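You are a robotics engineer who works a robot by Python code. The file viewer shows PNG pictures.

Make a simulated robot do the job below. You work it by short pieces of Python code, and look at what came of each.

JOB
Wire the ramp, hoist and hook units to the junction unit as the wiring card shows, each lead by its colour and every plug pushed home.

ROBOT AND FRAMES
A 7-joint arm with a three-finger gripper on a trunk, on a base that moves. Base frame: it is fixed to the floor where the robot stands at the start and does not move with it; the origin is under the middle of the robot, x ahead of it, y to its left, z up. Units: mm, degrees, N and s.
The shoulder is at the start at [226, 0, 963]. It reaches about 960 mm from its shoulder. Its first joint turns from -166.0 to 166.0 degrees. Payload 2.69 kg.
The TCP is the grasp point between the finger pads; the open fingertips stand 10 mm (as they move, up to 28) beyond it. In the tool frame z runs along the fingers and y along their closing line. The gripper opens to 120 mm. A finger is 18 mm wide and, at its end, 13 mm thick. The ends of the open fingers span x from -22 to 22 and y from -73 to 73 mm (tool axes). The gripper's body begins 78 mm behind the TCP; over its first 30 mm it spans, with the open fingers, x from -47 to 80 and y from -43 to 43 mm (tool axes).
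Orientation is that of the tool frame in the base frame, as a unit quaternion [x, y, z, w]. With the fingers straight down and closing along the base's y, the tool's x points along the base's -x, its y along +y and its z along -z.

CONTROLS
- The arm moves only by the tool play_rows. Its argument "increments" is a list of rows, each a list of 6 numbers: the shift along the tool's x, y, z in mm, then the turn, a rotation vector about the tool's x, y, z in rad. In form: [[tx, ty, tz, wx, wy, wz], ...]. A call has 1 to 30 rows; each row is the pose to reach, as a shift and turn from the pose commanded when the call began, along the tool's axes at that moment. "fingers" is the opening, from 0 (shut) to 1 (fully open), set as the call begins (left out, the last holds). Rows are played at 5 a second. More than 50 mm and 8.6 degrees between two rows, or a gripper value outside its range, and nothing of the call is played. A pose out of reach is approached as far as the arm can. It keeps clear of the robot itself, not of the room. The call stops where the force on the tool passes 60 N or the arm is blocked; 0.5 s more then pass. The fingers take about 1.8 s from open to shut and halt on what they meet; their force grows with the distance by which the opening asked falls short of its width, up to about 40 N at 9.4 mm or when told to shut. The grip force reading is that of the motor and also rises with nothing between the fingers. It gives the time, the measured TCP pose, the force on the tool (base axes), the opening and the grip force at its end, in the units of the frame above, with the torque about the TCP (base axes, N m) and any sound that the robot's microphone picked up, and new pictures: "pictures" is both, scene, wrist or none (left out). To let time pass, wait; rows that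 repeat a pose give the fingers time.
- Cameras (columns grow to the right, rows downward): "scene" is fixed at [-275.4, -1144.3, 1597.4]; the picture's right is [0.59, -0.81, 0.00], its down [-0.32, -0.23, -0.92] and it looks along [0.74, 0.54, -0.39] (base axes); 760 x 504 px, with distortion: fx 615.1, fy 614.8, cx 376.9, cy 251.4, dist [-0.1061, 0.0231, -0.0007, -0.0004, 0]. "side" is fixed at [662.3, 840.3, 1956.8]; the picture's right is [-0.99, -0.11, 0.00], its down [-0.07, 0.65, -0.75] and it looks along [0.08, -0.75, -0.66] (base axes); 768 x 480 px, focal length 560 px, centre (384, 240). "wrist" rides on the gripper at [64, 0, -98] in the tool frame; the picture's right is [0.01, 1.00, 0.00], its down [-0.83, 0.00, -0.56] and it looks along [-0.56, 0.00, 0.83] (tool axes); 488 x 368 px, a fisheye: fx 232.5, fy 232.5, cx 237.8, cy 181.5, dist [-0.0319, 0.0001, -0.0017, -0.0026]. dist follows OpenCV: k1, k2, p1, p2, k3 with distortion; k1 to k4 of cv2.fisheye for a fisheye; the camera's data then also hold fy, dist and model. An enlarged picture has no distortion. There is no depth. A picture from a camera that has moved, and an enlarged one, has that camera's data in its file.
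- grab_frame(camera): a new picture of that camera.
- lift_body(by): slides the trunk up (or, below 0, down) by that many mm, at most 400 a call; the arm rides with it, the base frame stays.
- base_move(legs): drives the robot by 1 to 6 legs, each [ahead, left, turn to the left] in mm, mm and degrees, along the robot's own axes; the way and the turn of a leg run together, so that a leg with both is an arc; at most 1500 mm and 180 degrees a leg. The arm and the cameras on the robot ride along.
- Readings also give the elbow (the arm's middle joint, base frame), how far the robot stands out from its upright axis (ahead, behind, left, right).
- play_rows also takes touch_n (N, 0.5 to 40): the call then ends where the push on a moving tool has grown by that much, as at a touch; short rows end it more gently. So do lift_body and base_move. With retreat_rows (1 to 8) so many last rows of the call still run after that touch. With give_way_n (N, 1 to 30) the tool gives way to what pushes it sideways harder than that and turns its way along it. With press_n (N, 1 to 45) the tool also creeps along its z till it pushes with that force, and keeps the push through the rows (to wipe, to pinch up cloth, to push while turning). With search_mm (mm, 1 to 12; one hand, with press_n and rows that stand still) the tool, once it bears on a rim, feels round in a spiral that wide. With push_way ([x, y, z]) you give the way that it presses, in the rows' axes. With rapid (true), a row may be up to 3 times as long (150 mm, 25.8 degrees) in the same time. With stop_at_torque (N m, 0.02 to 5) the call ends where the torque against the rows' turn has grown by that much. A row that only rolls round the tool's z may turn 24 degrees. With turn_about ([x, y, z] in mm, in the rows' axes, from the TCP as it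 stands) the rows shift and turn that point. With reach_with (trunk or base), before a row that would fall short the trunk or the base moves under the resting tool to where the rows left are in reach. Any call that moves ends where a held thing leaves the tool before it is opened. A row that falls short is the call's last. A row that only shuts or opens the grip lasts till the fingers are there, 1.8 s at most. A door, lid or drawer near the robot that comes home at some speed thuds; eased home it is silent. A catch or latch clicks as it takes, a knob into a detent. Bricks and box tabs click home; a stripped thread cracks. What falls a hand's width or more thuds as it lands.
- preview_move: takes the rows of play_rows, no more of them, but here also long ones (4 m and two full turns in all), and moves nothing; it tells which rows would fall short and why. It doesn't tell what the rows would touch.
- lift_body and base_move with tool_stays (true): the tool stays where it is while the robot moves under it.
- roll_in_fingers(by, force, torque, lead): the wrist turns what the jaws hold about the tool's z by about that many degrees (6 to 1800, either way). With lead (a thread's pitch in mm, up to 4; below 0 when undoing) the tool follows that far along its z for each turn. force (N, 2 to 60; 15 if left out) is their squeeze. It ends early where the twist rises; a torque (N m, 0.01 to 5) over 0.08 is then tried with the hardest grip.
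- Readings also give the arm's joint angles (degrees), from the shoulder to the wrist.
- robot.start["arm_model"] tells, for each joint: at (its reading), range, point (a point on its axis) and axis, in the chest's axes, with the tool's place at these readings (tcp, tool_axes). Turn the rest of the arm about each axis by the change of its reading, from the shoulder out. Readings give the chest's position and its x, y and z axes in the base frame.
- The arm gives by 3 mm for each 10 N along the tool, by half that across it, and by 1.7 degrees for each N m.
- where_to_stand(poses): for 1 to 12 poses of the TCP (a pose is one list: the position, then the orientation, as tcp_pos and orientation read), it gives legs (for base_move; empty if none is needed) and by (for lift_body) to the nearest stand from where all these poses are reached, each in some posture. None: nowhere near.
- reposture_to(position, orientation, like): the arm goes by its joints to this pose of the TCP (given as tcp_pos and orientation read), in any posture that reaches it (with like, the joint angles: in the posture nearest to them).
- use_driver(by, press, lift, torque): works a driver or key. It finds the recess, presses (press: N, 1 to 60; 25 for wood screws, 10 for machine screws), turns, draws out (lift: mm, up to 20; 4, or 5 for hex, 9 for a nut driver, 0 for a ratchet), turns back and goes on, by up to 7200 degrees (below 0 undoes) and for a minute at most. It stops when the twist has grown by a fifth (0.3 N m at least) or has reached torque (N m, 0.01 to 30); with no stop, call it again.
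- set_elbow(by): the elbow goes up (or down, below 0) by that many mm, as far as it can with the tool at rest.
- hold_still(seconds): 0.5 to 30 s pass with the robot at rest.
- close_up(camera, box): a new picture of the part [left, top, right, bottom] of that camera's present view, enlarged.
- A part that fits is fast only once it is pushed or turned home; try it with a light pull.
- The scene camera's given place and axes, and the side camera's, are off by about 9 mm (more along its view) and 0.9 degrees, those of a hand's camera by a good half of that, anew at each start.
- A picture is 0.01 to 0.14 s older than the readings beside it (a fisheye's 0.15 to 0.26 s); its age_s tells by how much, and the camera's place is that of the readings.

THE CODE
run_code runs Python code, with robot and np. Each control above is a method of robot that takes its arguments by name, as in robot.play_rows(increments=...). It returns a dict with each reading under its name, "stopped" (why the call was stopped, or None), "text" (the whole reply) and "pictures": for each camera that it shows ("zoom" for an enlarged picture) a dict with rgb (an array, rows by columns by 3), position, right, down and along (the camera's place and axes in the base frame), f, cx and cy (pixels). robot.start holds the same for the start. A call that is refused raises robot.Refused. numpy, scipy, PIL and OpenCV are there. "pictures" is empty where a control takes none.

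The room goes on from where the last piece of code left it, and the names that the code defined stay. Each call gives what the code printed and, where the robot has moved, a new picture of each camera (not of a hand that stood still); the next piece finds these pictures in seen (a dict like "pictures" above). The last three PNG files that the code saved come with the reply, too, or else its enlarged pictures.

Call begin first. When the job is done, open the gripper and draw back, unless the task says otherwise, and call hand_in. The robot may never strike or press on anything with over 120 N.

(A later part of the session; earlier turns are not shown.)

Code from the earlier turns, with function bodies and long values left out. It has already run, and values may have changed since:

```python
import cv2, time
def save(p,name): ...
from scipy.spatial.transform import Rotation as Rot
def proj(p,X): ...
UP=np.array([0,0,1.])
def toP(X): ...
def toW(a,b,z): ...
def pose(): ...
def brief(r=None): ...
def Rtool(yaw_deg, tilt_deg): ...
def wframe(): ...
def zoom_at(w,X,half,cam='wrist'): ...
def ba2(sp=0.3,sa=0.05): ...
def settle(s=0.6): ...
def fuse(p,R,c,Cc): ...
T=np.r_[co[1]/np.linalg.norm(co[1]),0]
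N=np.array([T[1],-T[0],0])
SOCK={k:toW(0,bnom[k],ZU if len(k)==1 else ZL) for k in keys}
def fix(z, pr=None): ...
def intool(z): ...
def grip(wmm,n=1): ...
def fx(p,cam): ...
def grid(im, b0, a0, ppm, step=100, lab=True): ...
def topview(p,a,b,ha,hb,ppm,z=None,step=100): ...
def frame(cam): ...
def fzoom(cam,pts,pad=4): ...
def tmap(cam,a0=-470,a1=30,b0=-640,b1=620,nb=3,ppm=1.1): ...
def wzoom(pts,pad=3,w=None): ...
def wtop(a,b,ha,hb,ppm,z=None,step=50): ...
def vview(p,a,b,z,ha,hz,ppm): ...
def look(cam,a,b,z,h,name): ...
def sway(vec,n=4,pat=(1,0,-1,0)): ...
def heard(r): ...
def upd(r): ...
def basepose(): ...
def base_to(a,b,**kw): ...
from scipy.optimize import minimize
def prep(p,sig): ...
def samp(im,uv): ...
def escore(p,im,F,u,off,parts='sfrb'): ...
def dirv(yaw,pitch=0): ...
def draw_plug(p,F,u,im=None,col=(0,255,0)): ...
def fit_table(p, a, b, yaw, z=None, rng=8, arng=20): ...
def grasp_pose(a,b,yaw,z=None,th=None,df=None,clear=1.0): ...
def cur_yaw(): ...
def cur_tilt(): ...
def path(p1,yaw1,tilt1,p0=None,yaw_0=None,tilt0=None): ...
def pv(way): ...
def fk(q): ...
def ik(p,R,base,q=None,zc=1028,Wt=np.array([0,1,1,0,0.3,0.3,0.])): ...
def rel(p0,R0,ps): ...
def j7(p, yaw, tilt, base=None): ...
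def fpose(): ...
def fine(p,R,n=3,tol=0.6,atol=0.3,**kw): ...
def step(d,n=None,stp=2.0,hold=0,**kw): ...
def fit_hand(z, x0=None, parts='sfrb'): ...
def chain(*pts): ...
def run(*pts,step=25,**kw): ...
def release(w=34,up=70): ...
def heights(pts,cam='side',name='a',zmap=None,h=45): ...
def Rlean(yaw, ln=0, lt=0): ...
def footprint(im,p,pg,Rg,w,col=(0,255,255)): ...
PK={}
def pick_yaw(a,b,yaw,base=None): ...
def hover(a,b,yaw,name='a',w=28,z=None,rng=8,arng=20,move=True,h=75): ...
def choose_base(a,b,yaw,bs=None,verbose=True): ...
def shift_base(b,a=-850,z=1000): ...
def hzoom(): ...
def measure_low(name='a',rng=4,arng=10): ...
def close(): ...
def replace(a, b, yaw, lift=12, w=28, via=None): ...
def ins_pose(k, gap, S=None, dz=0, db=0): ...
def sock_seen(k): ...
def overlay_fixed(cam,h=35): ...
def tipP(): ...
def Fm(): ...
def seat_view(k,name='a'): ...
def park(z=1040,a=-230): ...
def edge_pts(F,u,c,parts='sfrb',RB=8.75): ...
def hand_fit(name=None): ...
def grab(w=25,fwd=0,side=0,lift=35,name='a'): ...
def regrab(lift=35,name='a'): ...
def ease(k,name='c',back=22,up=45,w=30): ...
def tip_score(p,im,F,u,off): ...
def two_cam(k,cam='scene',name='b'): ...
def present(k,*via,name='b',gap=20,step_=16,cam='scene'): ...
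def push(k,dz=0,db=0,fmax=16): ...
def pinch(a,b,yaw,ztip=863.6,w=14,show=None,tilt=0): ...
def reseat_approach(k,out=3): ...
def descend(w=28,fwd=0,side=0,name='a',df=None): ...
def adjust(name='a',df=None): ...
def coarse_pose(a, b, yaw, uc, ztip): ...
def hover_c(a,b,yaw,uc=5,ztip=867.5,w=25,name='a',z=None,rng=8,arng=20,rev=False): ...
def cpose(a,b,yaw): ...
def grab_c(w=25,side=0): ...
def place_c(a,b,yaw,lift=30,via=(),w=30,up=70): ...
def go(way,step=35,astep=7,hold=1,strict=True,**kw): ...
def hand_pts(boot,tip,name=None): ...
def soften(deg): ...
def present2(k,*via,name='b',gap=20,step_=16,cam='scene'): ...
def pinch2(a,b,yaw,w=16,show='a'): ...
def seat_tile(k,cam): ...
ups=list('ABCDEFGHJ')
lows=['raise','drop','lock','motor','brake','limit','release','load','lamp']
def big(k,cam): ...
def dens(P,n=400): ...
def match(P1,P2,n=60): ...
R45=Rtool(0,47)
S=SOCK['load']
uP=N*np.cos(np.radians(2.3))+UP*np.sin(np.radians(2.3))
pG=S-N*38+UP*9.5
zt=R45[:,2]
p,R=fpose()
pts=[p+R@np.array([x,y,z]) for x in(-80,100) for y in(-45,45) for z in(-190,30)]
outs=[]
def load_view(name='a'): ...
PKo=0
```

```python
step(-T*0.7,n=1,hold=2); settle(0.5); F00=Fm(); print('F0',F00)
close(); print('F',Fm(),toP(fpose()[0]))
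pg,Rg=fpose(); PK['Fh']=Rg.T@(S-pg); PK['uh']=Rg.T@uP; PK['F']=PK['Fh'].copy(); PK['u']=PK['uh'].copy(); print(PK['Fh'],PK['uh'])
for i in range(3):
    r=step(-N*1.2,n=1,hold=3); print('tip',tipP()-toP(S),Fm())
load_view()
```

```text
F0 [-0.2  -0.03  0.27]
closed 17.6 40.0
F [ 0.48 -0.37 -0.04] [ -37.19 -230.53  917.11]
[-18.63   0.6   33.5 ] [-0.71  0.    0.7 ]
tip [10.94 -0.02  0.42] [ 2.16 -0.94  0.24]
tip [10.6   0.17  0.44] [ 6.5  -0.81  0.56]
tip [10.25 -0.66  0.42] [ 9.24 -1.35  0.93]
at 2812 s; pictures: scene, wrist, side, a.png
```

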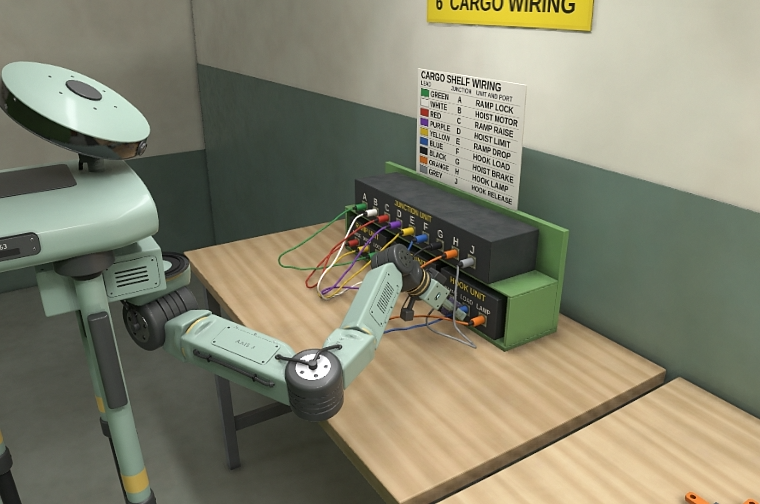

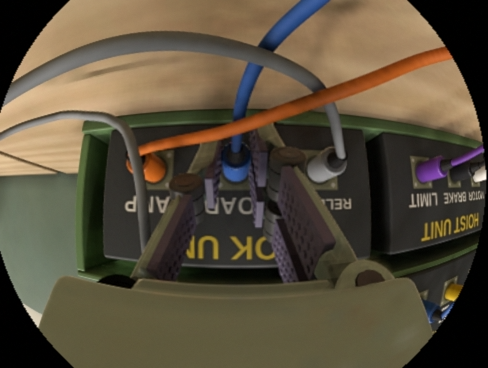

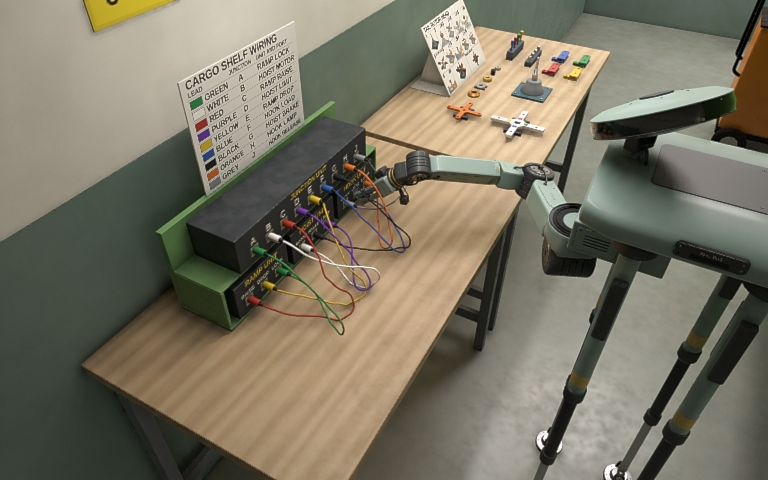

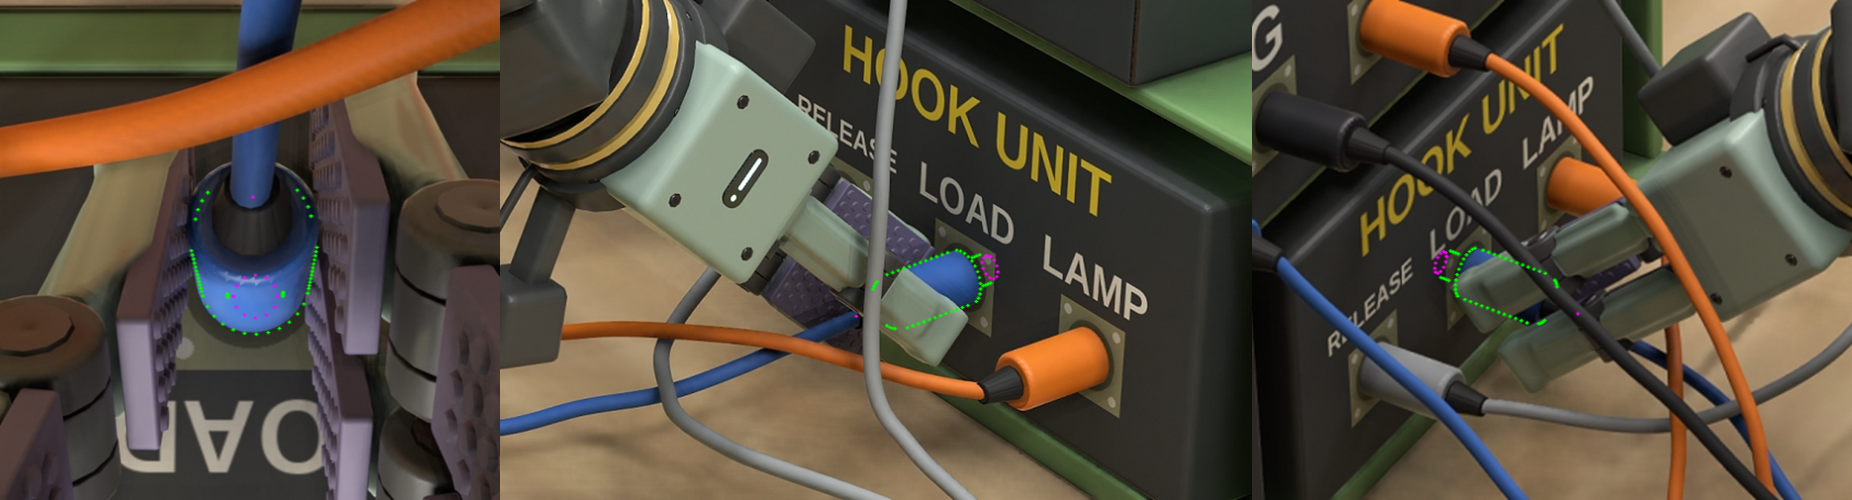

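```python
for i in range(14):
    r=step(-N*1.5,n=1,hold=3); t=tipP()-toP(S); print('tip',t,Fm())
    if t[0]<-3 or Fm()[0]>22: break
PKo=11-t[0]; load_view()
```

```text
tip [ 8.97 -0.59 -0.05] [10.73 -0.96  0.05]
tip [ 6.33 -0.58  0.55] [10.68  0.12  0.16]
tip [ 2.43 -0.68  0.33] [ 3.59 -0.   -0.09]
   >> heard: pop
tip [ 1.2  -0.08 -0.29] [0.34 1.03 0.1 ]
tip [-0.54 -0.24 -0.61] [0.02 0.16 0.24]
tip [-1.85 -0.63  0.07] [0.13 0.06 0.34]
tip [-3.08  0.19  0.45] [-0.2   0.11 -0.19]
at 2820 s; pictures: scene, wrist, side, a.png
```

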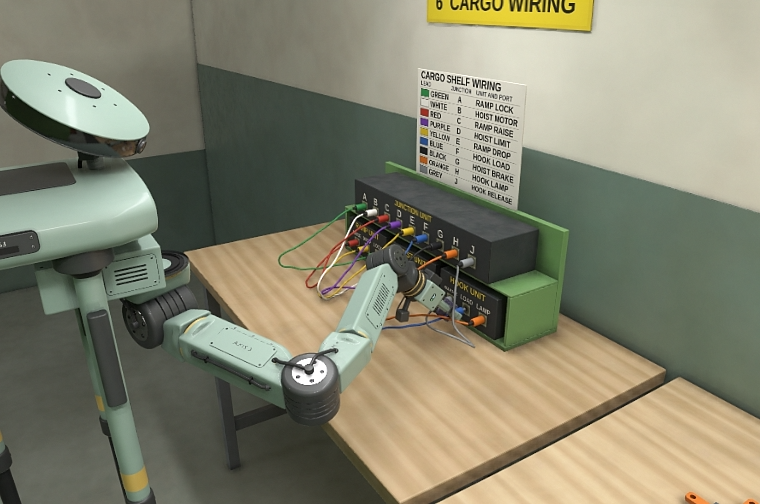

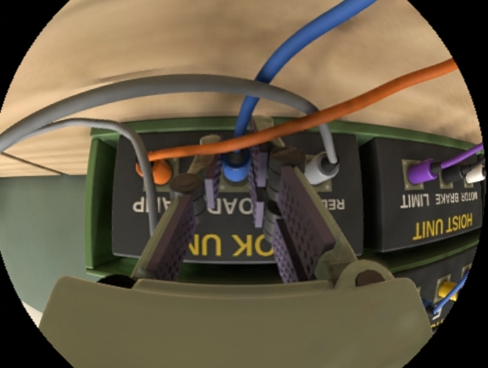

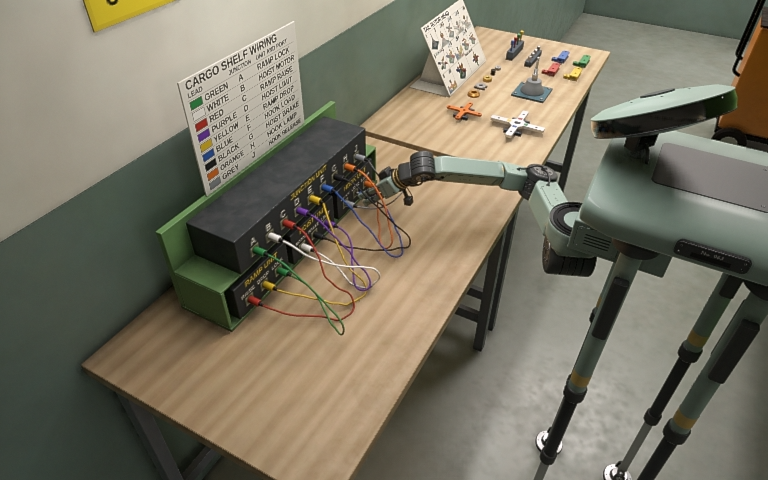

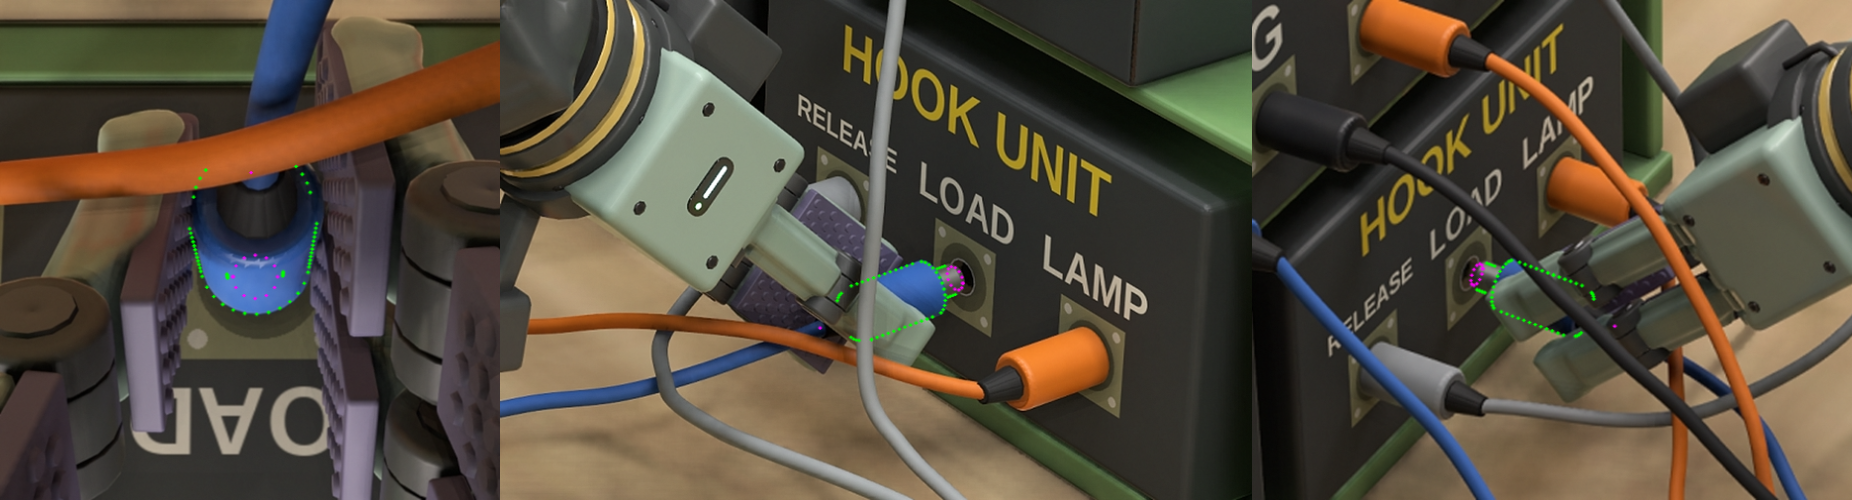

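```python
tip=PK['Fh']+11*PK['uh']; t_=np.radians(45.2); PK['uh']=np.array([-np.cos(t_),0,np.sin(t_)]); PK['Fh']=tip-11*PK['uh']
PK['S']=S.copy()
ok=push('load')
print(ok); uP=N.copy(); PKo=0; load_view()
```

```text
tip [-4.11  0.81  0.33]
tip [ 3.07 -0.96  0.1 ] [-3.69 -2.4  -0.23] False
tip [ 5.75  0.43 -0.25] [-12.01  -2.73   0.13] False
tip [8.85 0.6  0.02] [-9.87 -2.73 -0.43] False
   >> heard: snap
tip [ 9.94 -0.79 -0.43] [-9.92 -1.82  0.19] False
tip [10.76 -0.04 -0.26] [-14.75  -2.68  -0.12] False
snap True
True
at 2832 s; pictures: scene, wrist, side, a.png
```

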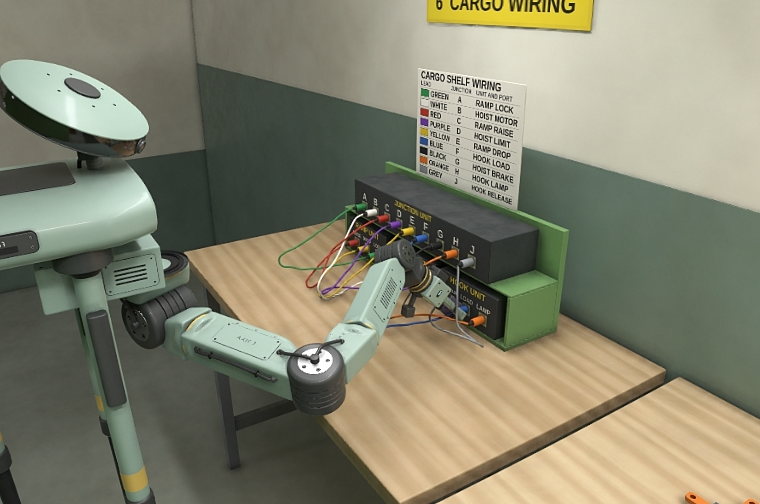

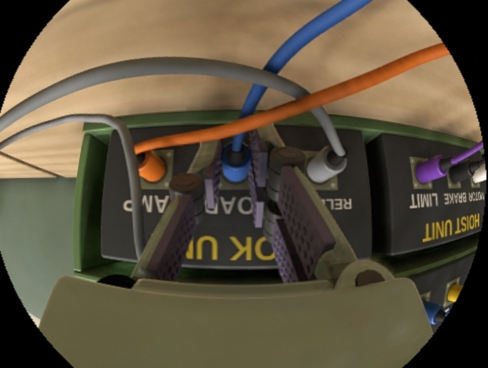

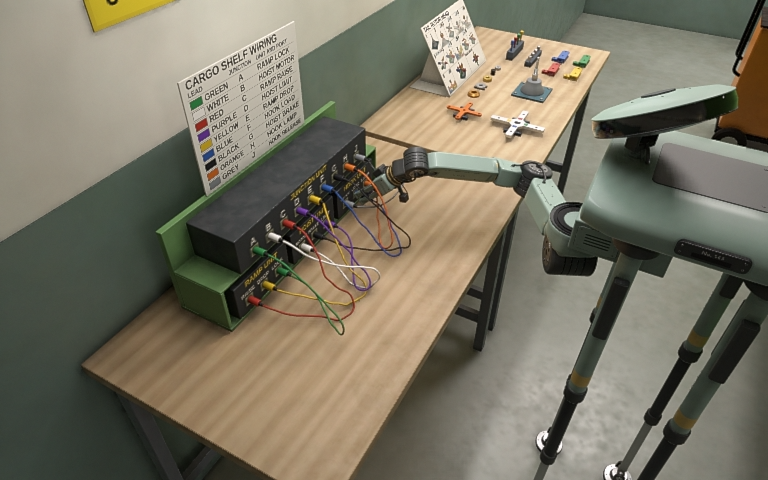

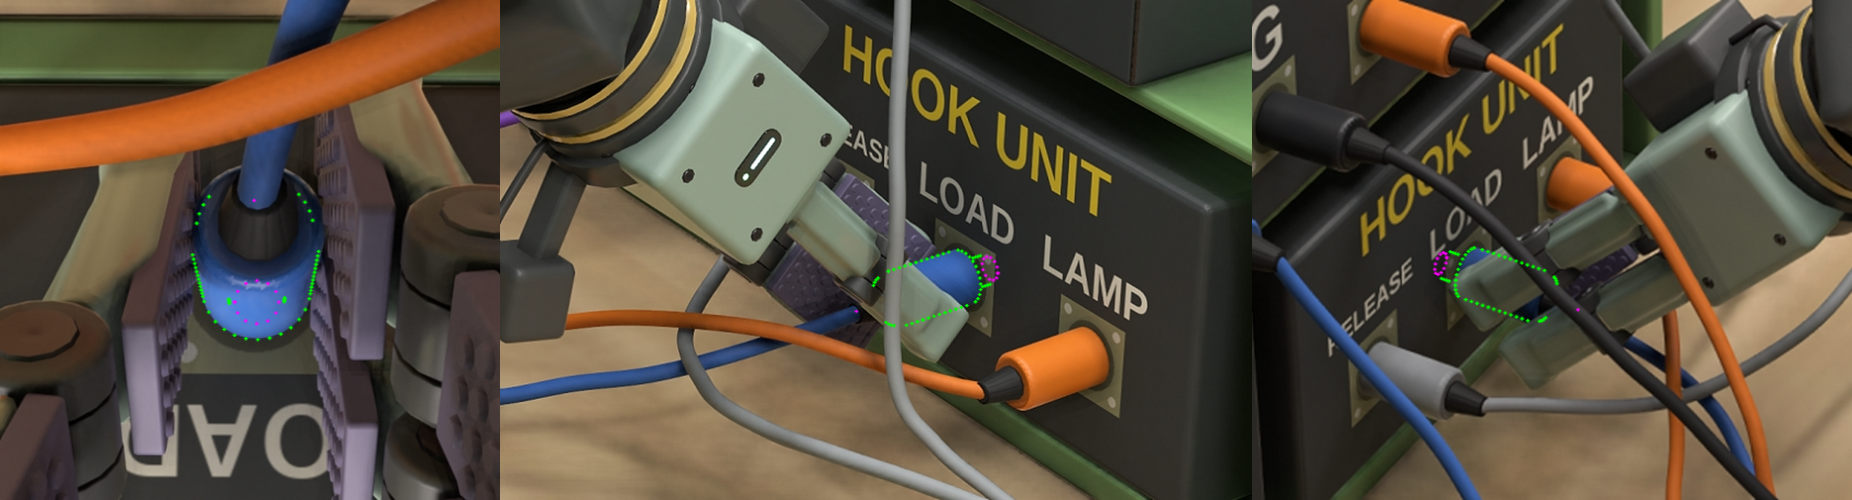

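```python
F=Fm(); r=step(N*(F[0]*0.24)+T*F[1]*0.15,n=3,hold=3); print(Fm())
for i in range(4):
    if Fm()[0]>-2: break
    r=step(N*Fm()[0]*0.25,n=1,hold=3); print(Fm())
print('tip',tipP()-toP(S))
grip(31); settle(0.5); p,R=pose()
go([(p-R[:,2]*50,R)],step=6,touch_n=3); go([(p-R[:,2]*200,R)],step=15,touch_n=4); settle(0.6); brief()
t=[big(k,c) for c in('scene','side') for k in('release','load','lamp')]
save(np.vstack([np.hstack(t[:3]),np.hstack(t[3:])]),'a.png')
```

```text
[-6.06 -1.49 -0.02]
[ 0.6  -2.73 -0.02]
tip [10.25 -0.32  0.16]
t 2844.7 P [-181.63 -230.06 1055.8 ] F(n,t,z) [ 0.65 -0.27  0.5 ] w 31.0 gf 0.1 stop None J [  79.   93.  -58.  125. -102.   84. -134.] elb [-574. -463. 1063.] {}
at 2845 s; pictures: scene, wrist, side, a.png
```

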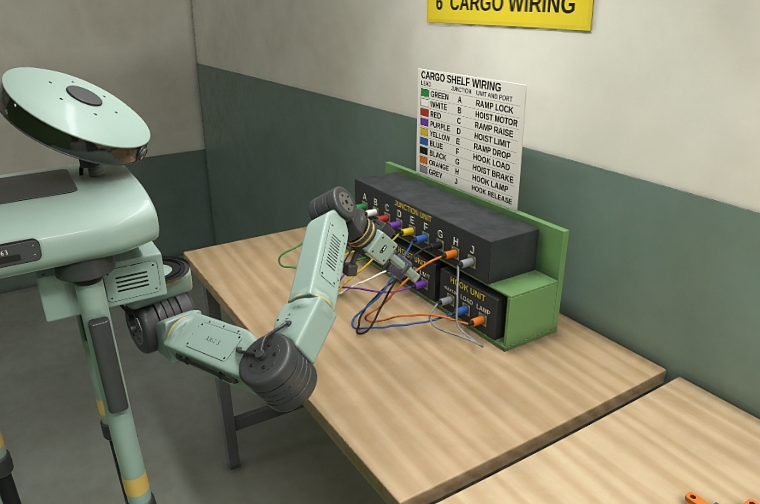

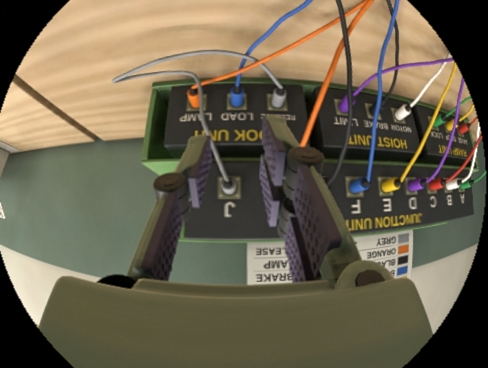

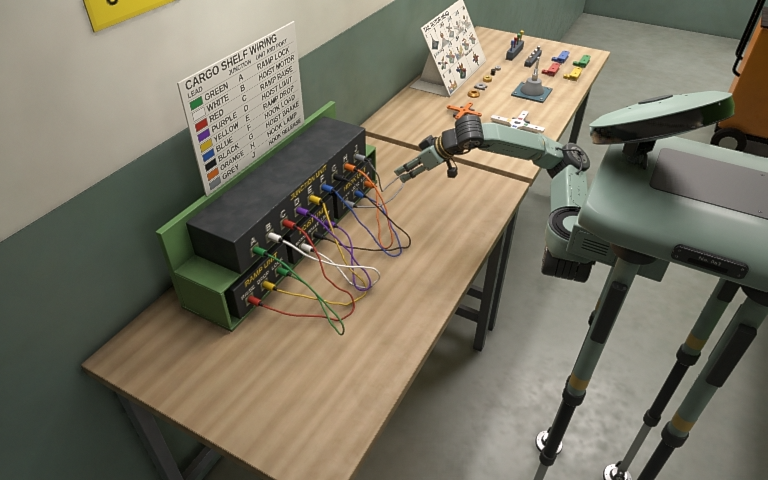

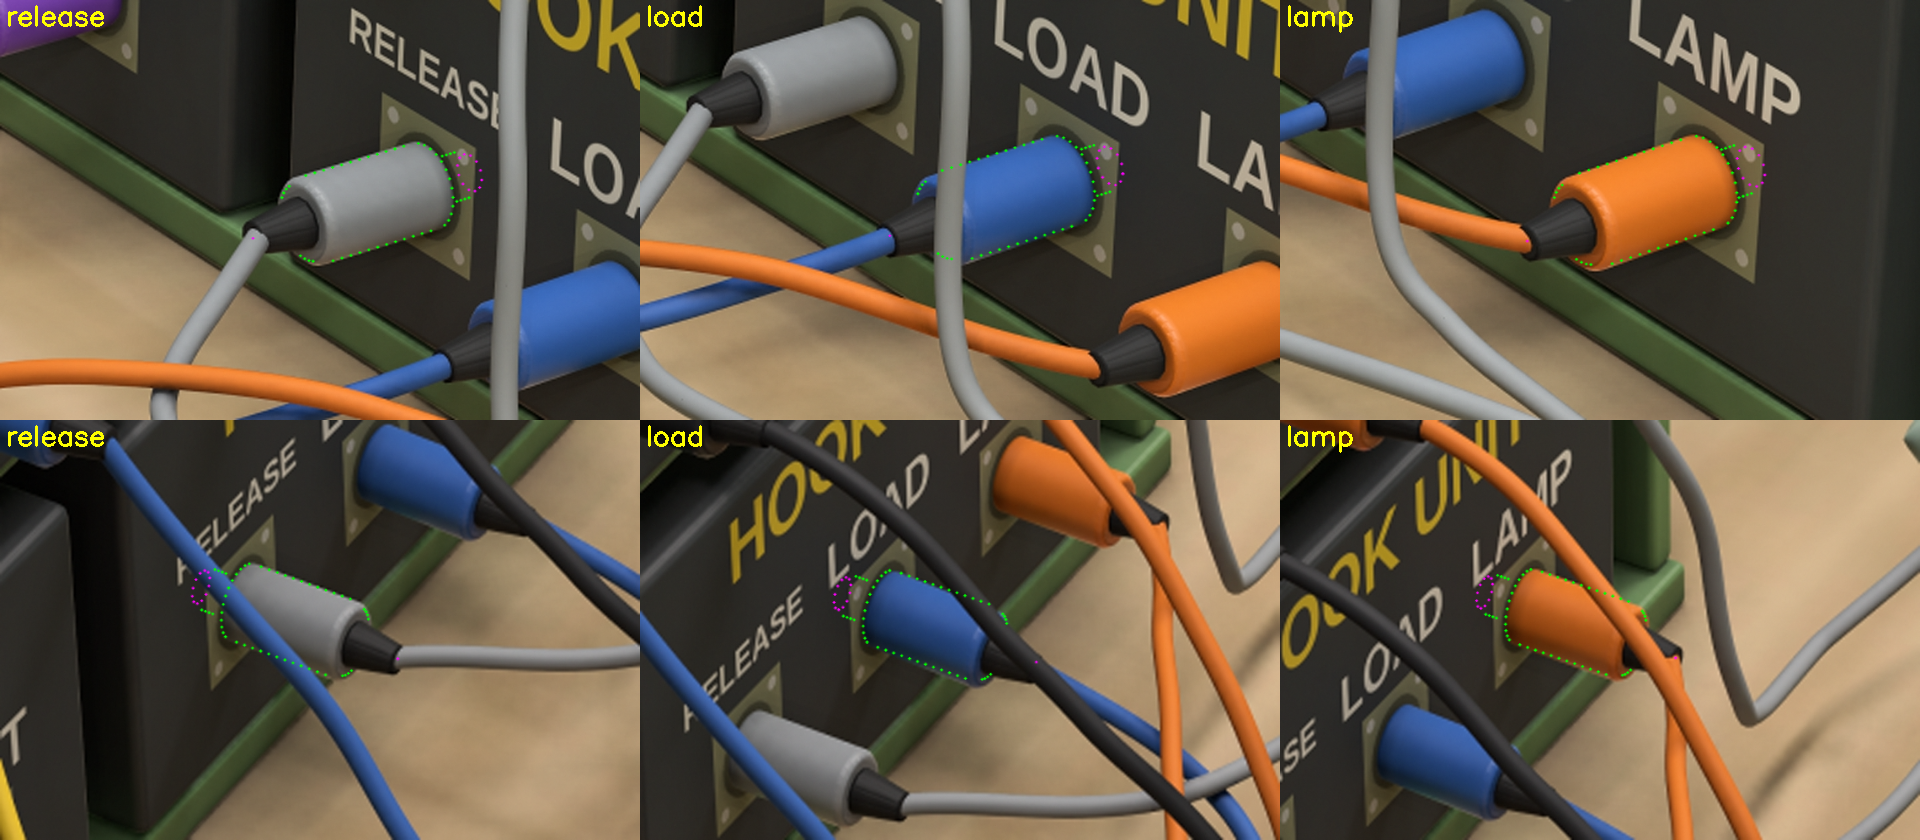

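```python
run((-280,-230,1150,0,45),step=20,touch_n=6); base_to(-1120,-120); grip(120); settle(1.5); brief()
```

```text
base [-1068.4  -119.5    -0. ] stopped in leg 1: the robot was blocked (the scanner: something stands in the base's way); the commanded pose is now the measured one
t 2859.9 P [-447.96 -230.02 1152.3 ] F(n,t,z) [-0.19  0.46  0.6 ] w 119.7 gf 0.0 stop None J [  86.   99.  -39.  127.  -84.   93. -133.] elb [-792. -465. 1111.] {}
at 2860 s; pictures: scene, wrist, side
```

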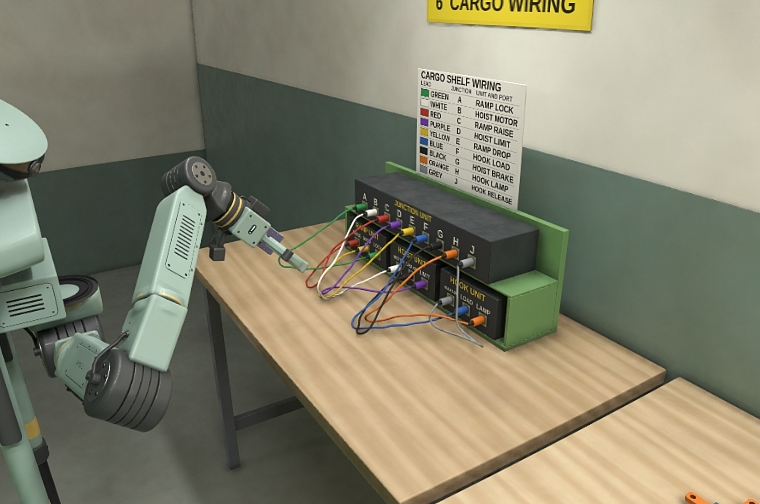

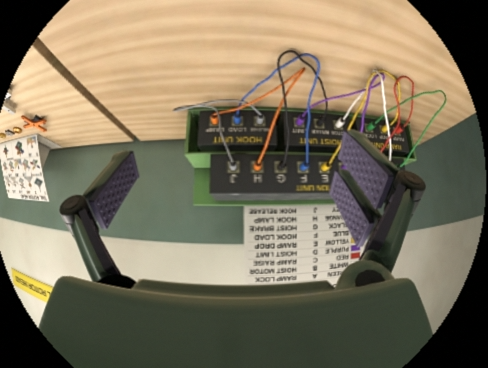

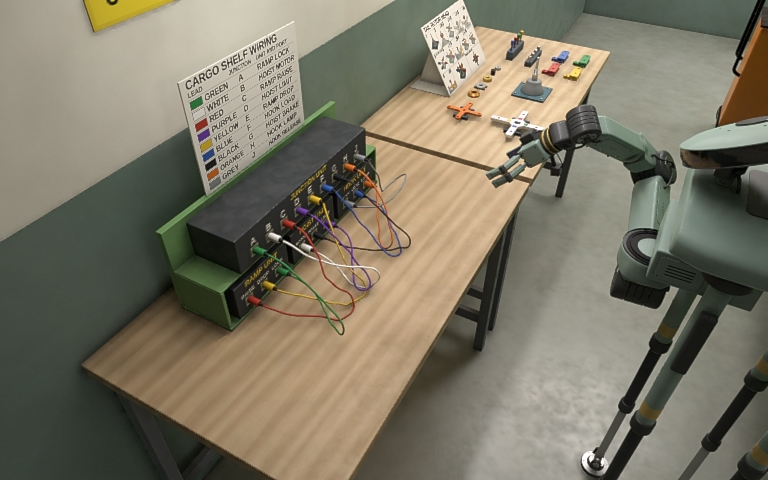

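```python
base_to(-1020,-120); settle(1.0); brief()
cur=robot.grab_frame(camera='side')['pictures']['side']['rgb']; cs=robot.grab_frame(camera='scene')['pictures']['scene']['rgb']
save(np.vstack([np.hstack([robot.start['pictures']['side']['rgb'],cur]),np.hstack([cv2.resize(robot.start['pictures']['scene']['rgb'],(768,509)),cv2.resize(cs,(768,509))])]),'b.png')
out={}
for k in ups+lows:
    S=SOCK[k]; Z=[fzoom(cam,[S-N*15+N*i*25+T*j*15+UP*l*12 for i in(-1,1) for j in(-1,1) for l in(-1,1)]) for cam in('scene','side')]
    def pl(v):
        u=N+T*np.radians(v[3])+UP*np.radians(v[4]); return S-N*v[0]+T*v[1]+UP*v[2],u/np.linalg.norm(u)
    x=np.zeros(5)
    for sig,off,sc in((0.6,0.9,1),(0.3,0.5,0.4)):
        ims=[prep(z,sig*z['f']/np.linalg.norm(S-z['position'])) for z in Z]
        f=lambda v:-sum(escore(z,im,*pl(v),off,'sfr') for z,im in zip(Z,ims))+0.01*(v[3]**2+v[4]**2)+0.05*(v[1]**2+v[2]**2)
        s=minimize(f,x,method='Nelder-Mead',options=dict(initial_simplex=x+np.vstack([np.zeros(5),np.diag([1,.5,.5,1.5,1.5])*sc]),xatol=0.02,fatol=1e-4)); x=s.x
    out[k]=x; print(k,np.round(x,2),round(-s.fun,1))
```

```text
base [-1019.8  -118.1    -0. ] None
t 2862.1 P [-401.21 -230.72 1153.1 ] F(n,t,z) [-0.54 -0.01 -0.4 ] w 119.7 gf 0.1 stop None J [  86.   99.  -39.  127.  -84.   93. -133.] elb [-745. -468. 1109.] {}
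A [ 0.36 -0.06  0.22  0.47  0.12] 10.1
B [ 0.39  0.07  0.16 -0.51  0.25] 10.3
C [ 0.24 -0.03  0.    0.06  1.23] 12.0
D [ 0.19 -0.06  0.08 -0.33  0.69] 12.5
E [ 0.29 -0.13  0.14 -0.05  0.45] 12.8
F [ 0.17 -0.11  0.06 -0.14  0.78] 11.1
G [-1.47 -0.06  0.2   0.6  -0.68] 5.7
H [ 0.26 -0.11  0.07 -0.79  0.83] 12.4
J [ 0.42 -0.21  0.14 -0.15  0.9 ] 8.2
raise [ 0.61 -0.02 -0.06  0.02  2.18] 11.4
drop [ 0.17 -0.09  0.07 -0.24  0.26] 11.3
lock [ 0.4   0.13  0.26 -0.19 -0.12] 9.2
motor [ 0.3   0.05  0.12 -0.05  0.83] 9.7
brake [ 0.01 -0.16 -0.3   0.32 -0.15] 5.6
limit [ 0.32 -0.39  0.39 -0.72  0.7 ] 11.6
release [ 0.49 -0.21  0.34 -0.49  0.7 ] 8.0
load [ 0.4   0.1  -0.1  -0.85  0.89] 9.5
lamp [ 0.29 -0.04  0.11 -0.64  1.37] 11.7
at 2862 s; pictures: scene, wrist, side, b.png
```

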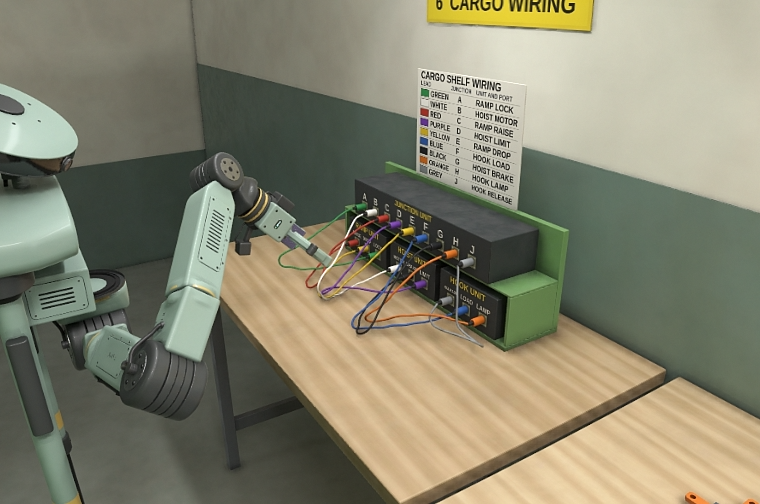

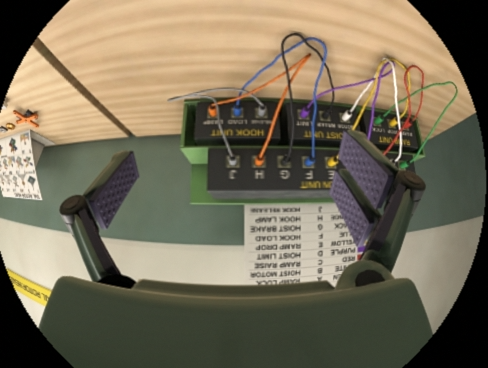

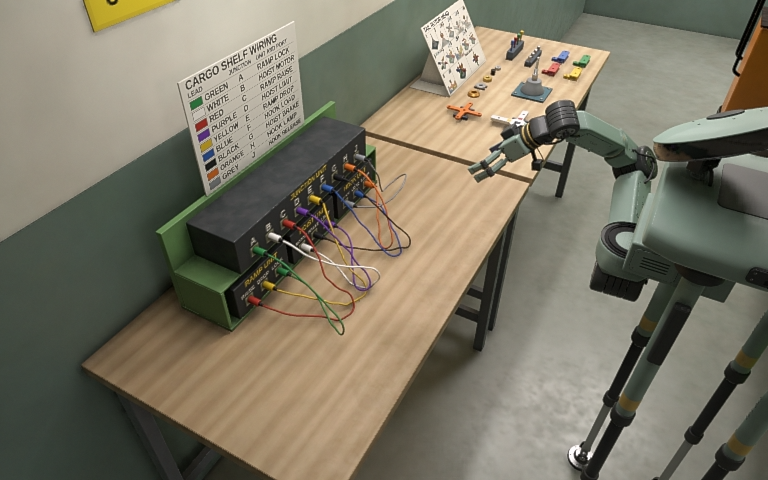

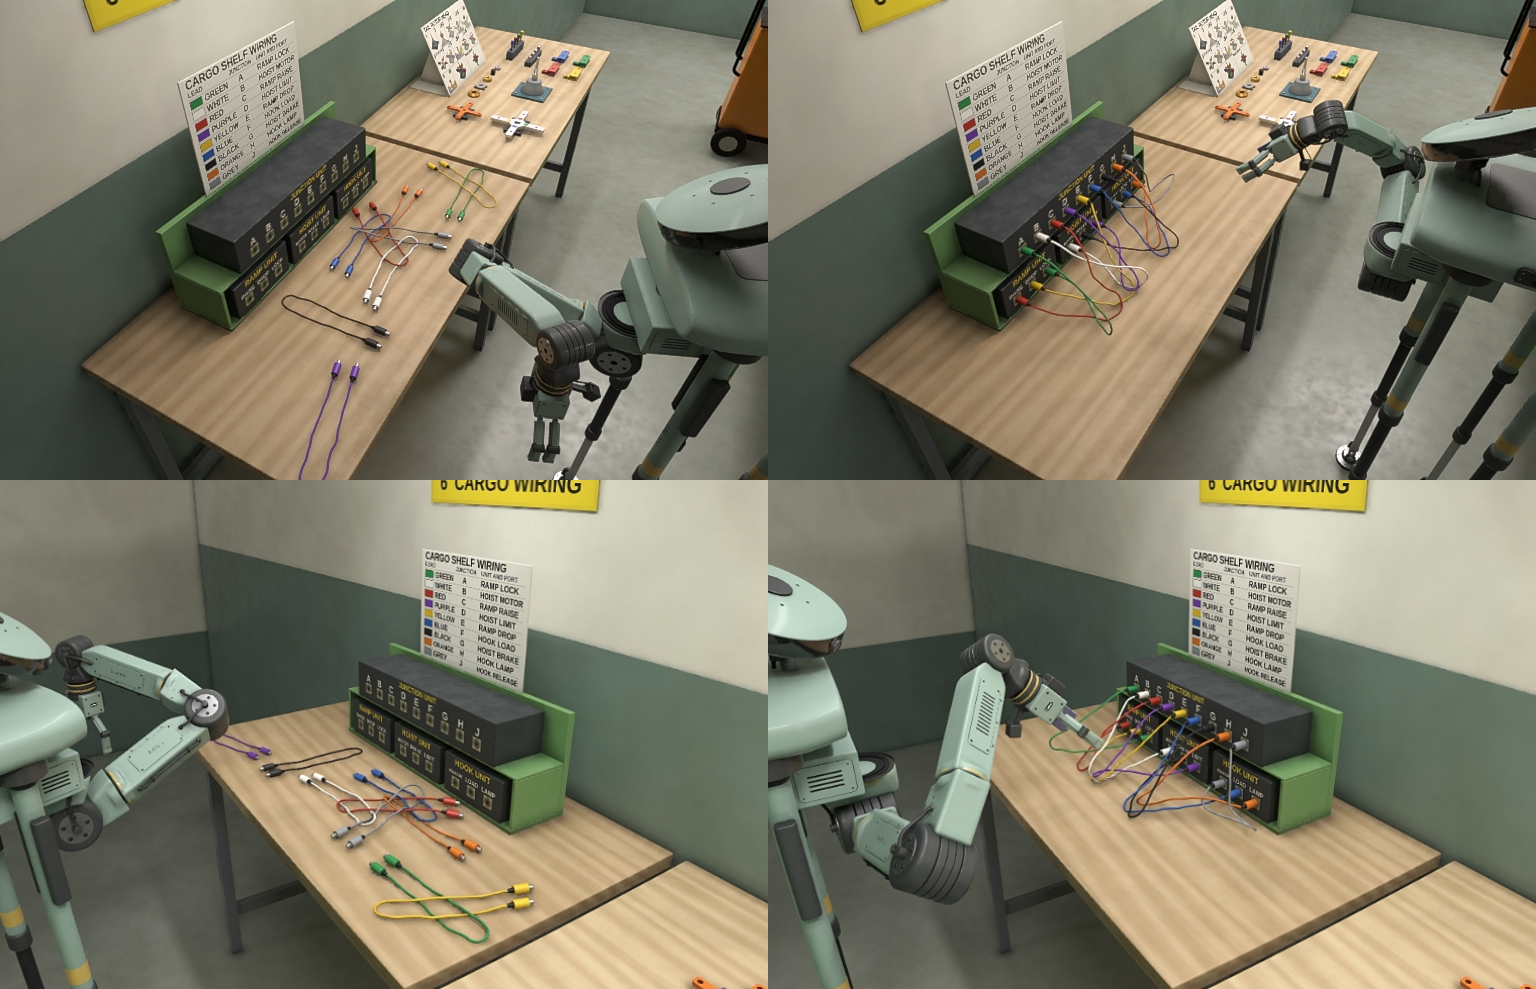

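```python
t=[big(k,c) for c in('scene','side') for k in('raise','C','G')]
save(np.vstack([np.hstack(t[:3]),np.hstack(t[3:])]),'c.png')
pts=[toW(a,b,z) for a in(0,-290) for b in(120,340) for z in(862,1050)]
ZS=fzoom('scene',pts); ZD=fzoom('side',pts)
save(ZS['rgb'],'a.png'); save(ZD['rgb'],'b.png')
```

```text
at 2862 s; pictures: c.png, a.png, b.png
```

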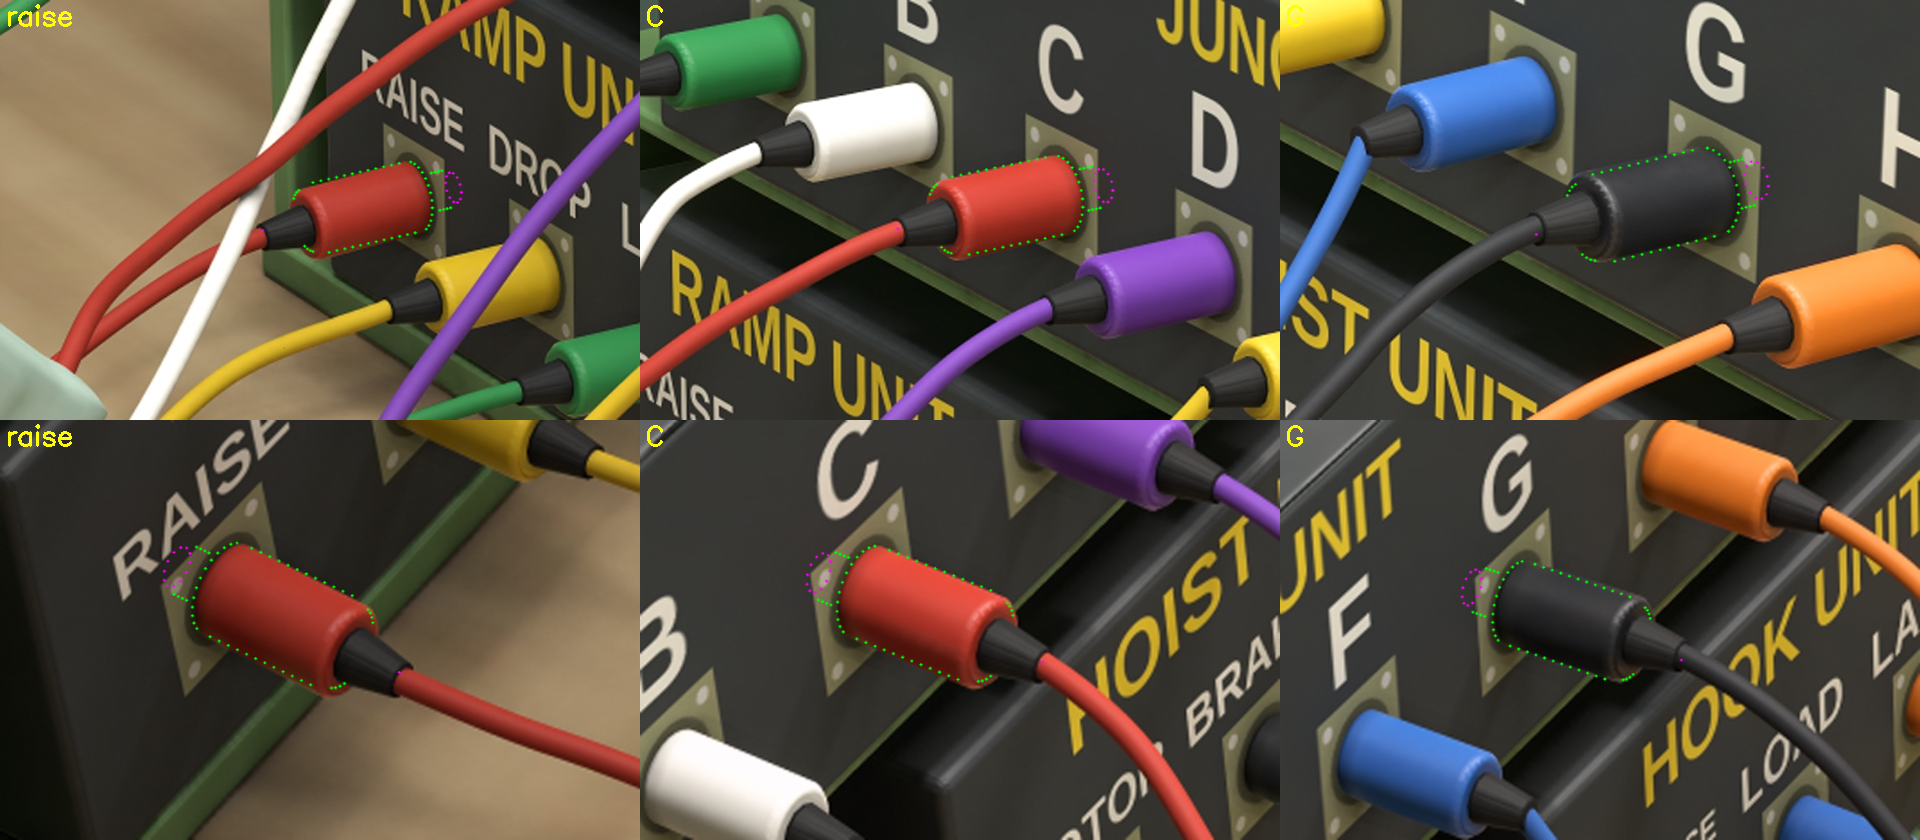

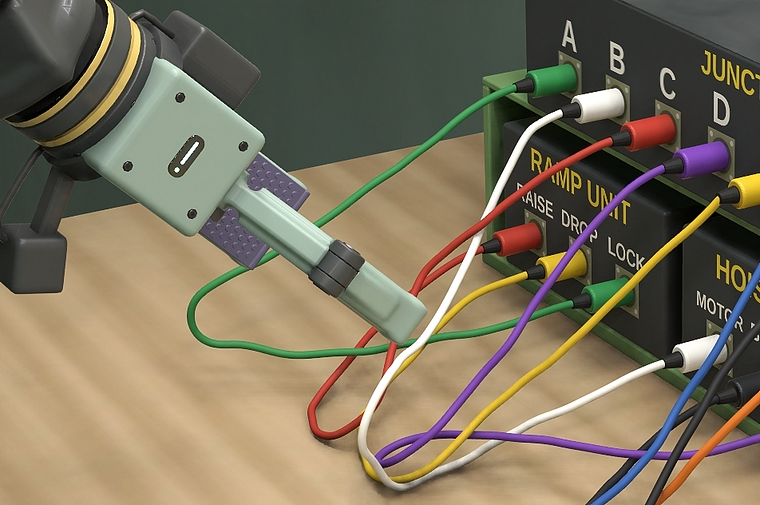

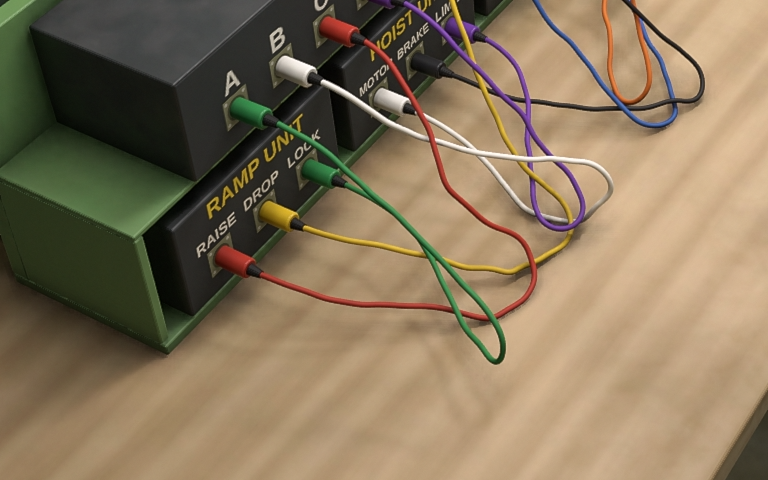

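```python
grip(31); base_to(-1020,400); settle(0.5)
S=SOCK['raise']; KK='raise'
uP=N*np.cos(np.radians(2.0))+UP*np.sin(np.radians(2.0))
roll=Rot.from_rotvec(N*np.radians(-12)).as_matrix()
if (roll@UP)@T<0: roll=roll.T
R45=roll@Rtool(0,47); pG=S+roll@(-N*38+UP*9.5); zt=R45[:,2]
print(toP(pG),toP(pG-zt*130))
pW=toW(-400,330,1150)
print(pv([(pW,R45)])); go([(pW,R45)],step=15,touch_n=6)
base_to(-900,400); settle(0.5); brief()
way=[(pG-zt*200,R45),(pG-zt*130,R45)]
print('reach',pv(way+[(pG,R45)]))
go(way,step=15,touch_n=4); settle(0.6); brief()
look('side',-110,290,980,130,'b')
```

```text
base [-1021.3   394.8     0.1] None
[-38.   291.98 917.13] [-133.08  310.41 1003.85]
True
base [-900.3  400.2    0.1] None
t 2873.0 P [-278.69  335.41 1148.5 ] F(n,t,z) [0.24 0.21 0.3 ] w 30.6 gf 0.1 stop None J [  82.  108.  -41.  132.  -88.   94. -128.] elb [-603.   75. 1163.] {}
reach True
t 2882.3 P [-133.7   310.47 1004.8 ] F(n,t,z) [-0.52  0.22  0.  ] w 30.6 gf 0.1 stop None J [  73.  100.  -73.  125. -116.   78. -129.] elb [-537.   73. 1100.] {}
at 2882 s; pictures: scene, wrist, side, b.png
```

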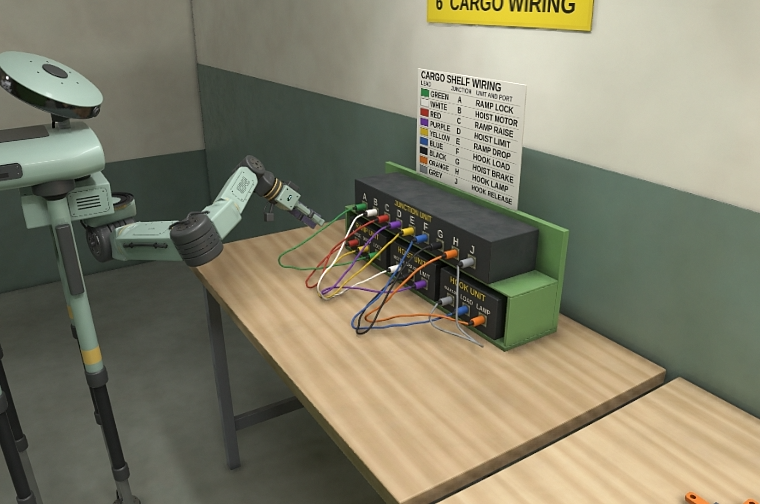

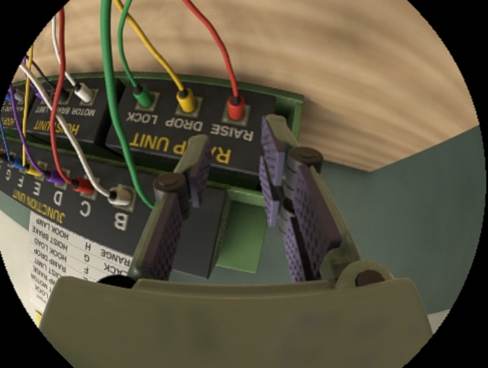

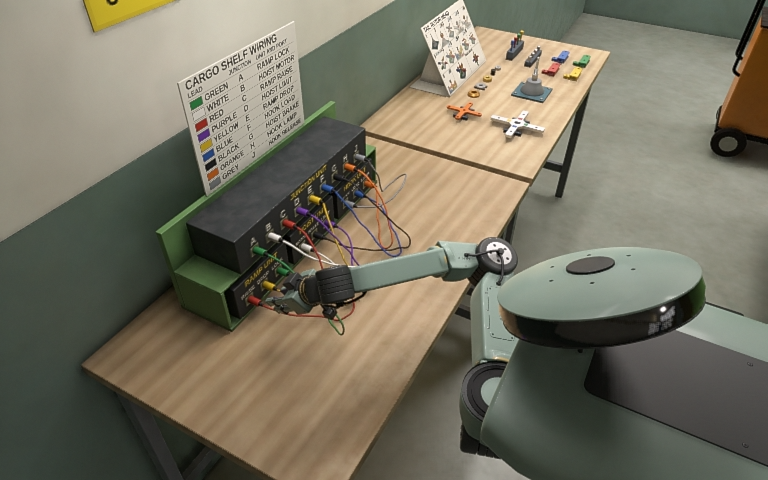

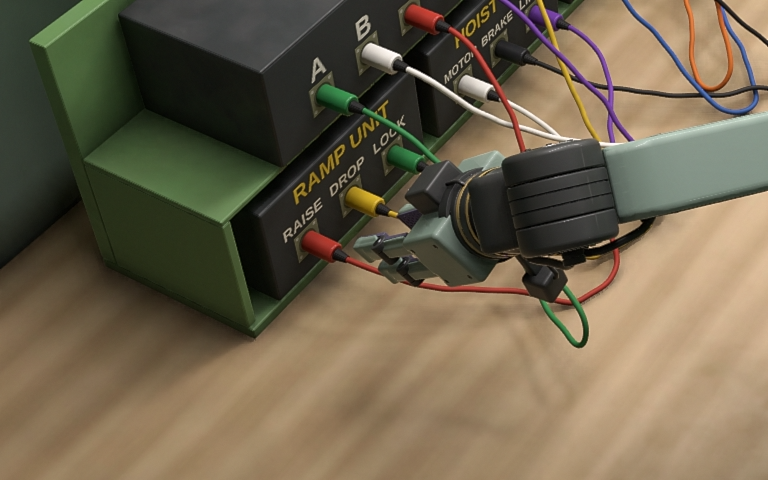

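```python
def kview(k,name='a'):
    ims=[]; S_=SOCK[k]
    z=fix(zoom_at(fix(wframe()),S_-N*15,55)); im=draw_plug(z,S_,uP); ims.append(cv2.resize(im,(500,500)))
    for cam in('scene','side'):
        z=fzoom(cam,[S_-N*35+UP*20+N*i*45+T*j*40+UP*l*45 for i in(-1,1) for j in(-1,1) for l in(-1,1)]); ims.append(cv2.resize(draw_plug(z,S_,uP),(760,500))[:,50:700])
    save(np.hstack(ims),name+'.png')
go([(pG-zt*45,R45)],step=8,touch_n=3); settle(0.6); fine(pG-zt*45,R45,tol=0.8,n=2,touch_n=3); brief(); kview(KK,'a')
go([(pG-zt*3,R45)],step=4,touch_n=2.5); settle(0.5); fine(pG-R45[:,1]*0.6,R45,tol=0.7,n=2,touch_n=2.5); brief(); print(toP(fpose()[0]),toP(pG))
kview(KK,'b')
```

```text
t 2889.2 P [-71.32 298.5  948.6 ] F(n,t,z) [0.31 0.56 0.1 ] w 30.6 gf 0.1 stop None J [  67.   96.  -81.  116. -123.   72. -131.] elb [-503.   86. 1068.] {}
t 2894.3 P [-37.94 290.62 916.4 ] F(n,t,z) [ 0.06 -0.41 -0.2 ] w 30.6 gf 0.0 stop None J [  64.   94.  -85.  110. -127.   68. -132.] elb [-489.   95. 1051.] {}
[-37.5  291.46 916.5 ] [-38.   291.98 917.13]
at 2894 s; pictures: scene, wrist, side, a.png, b.png
```

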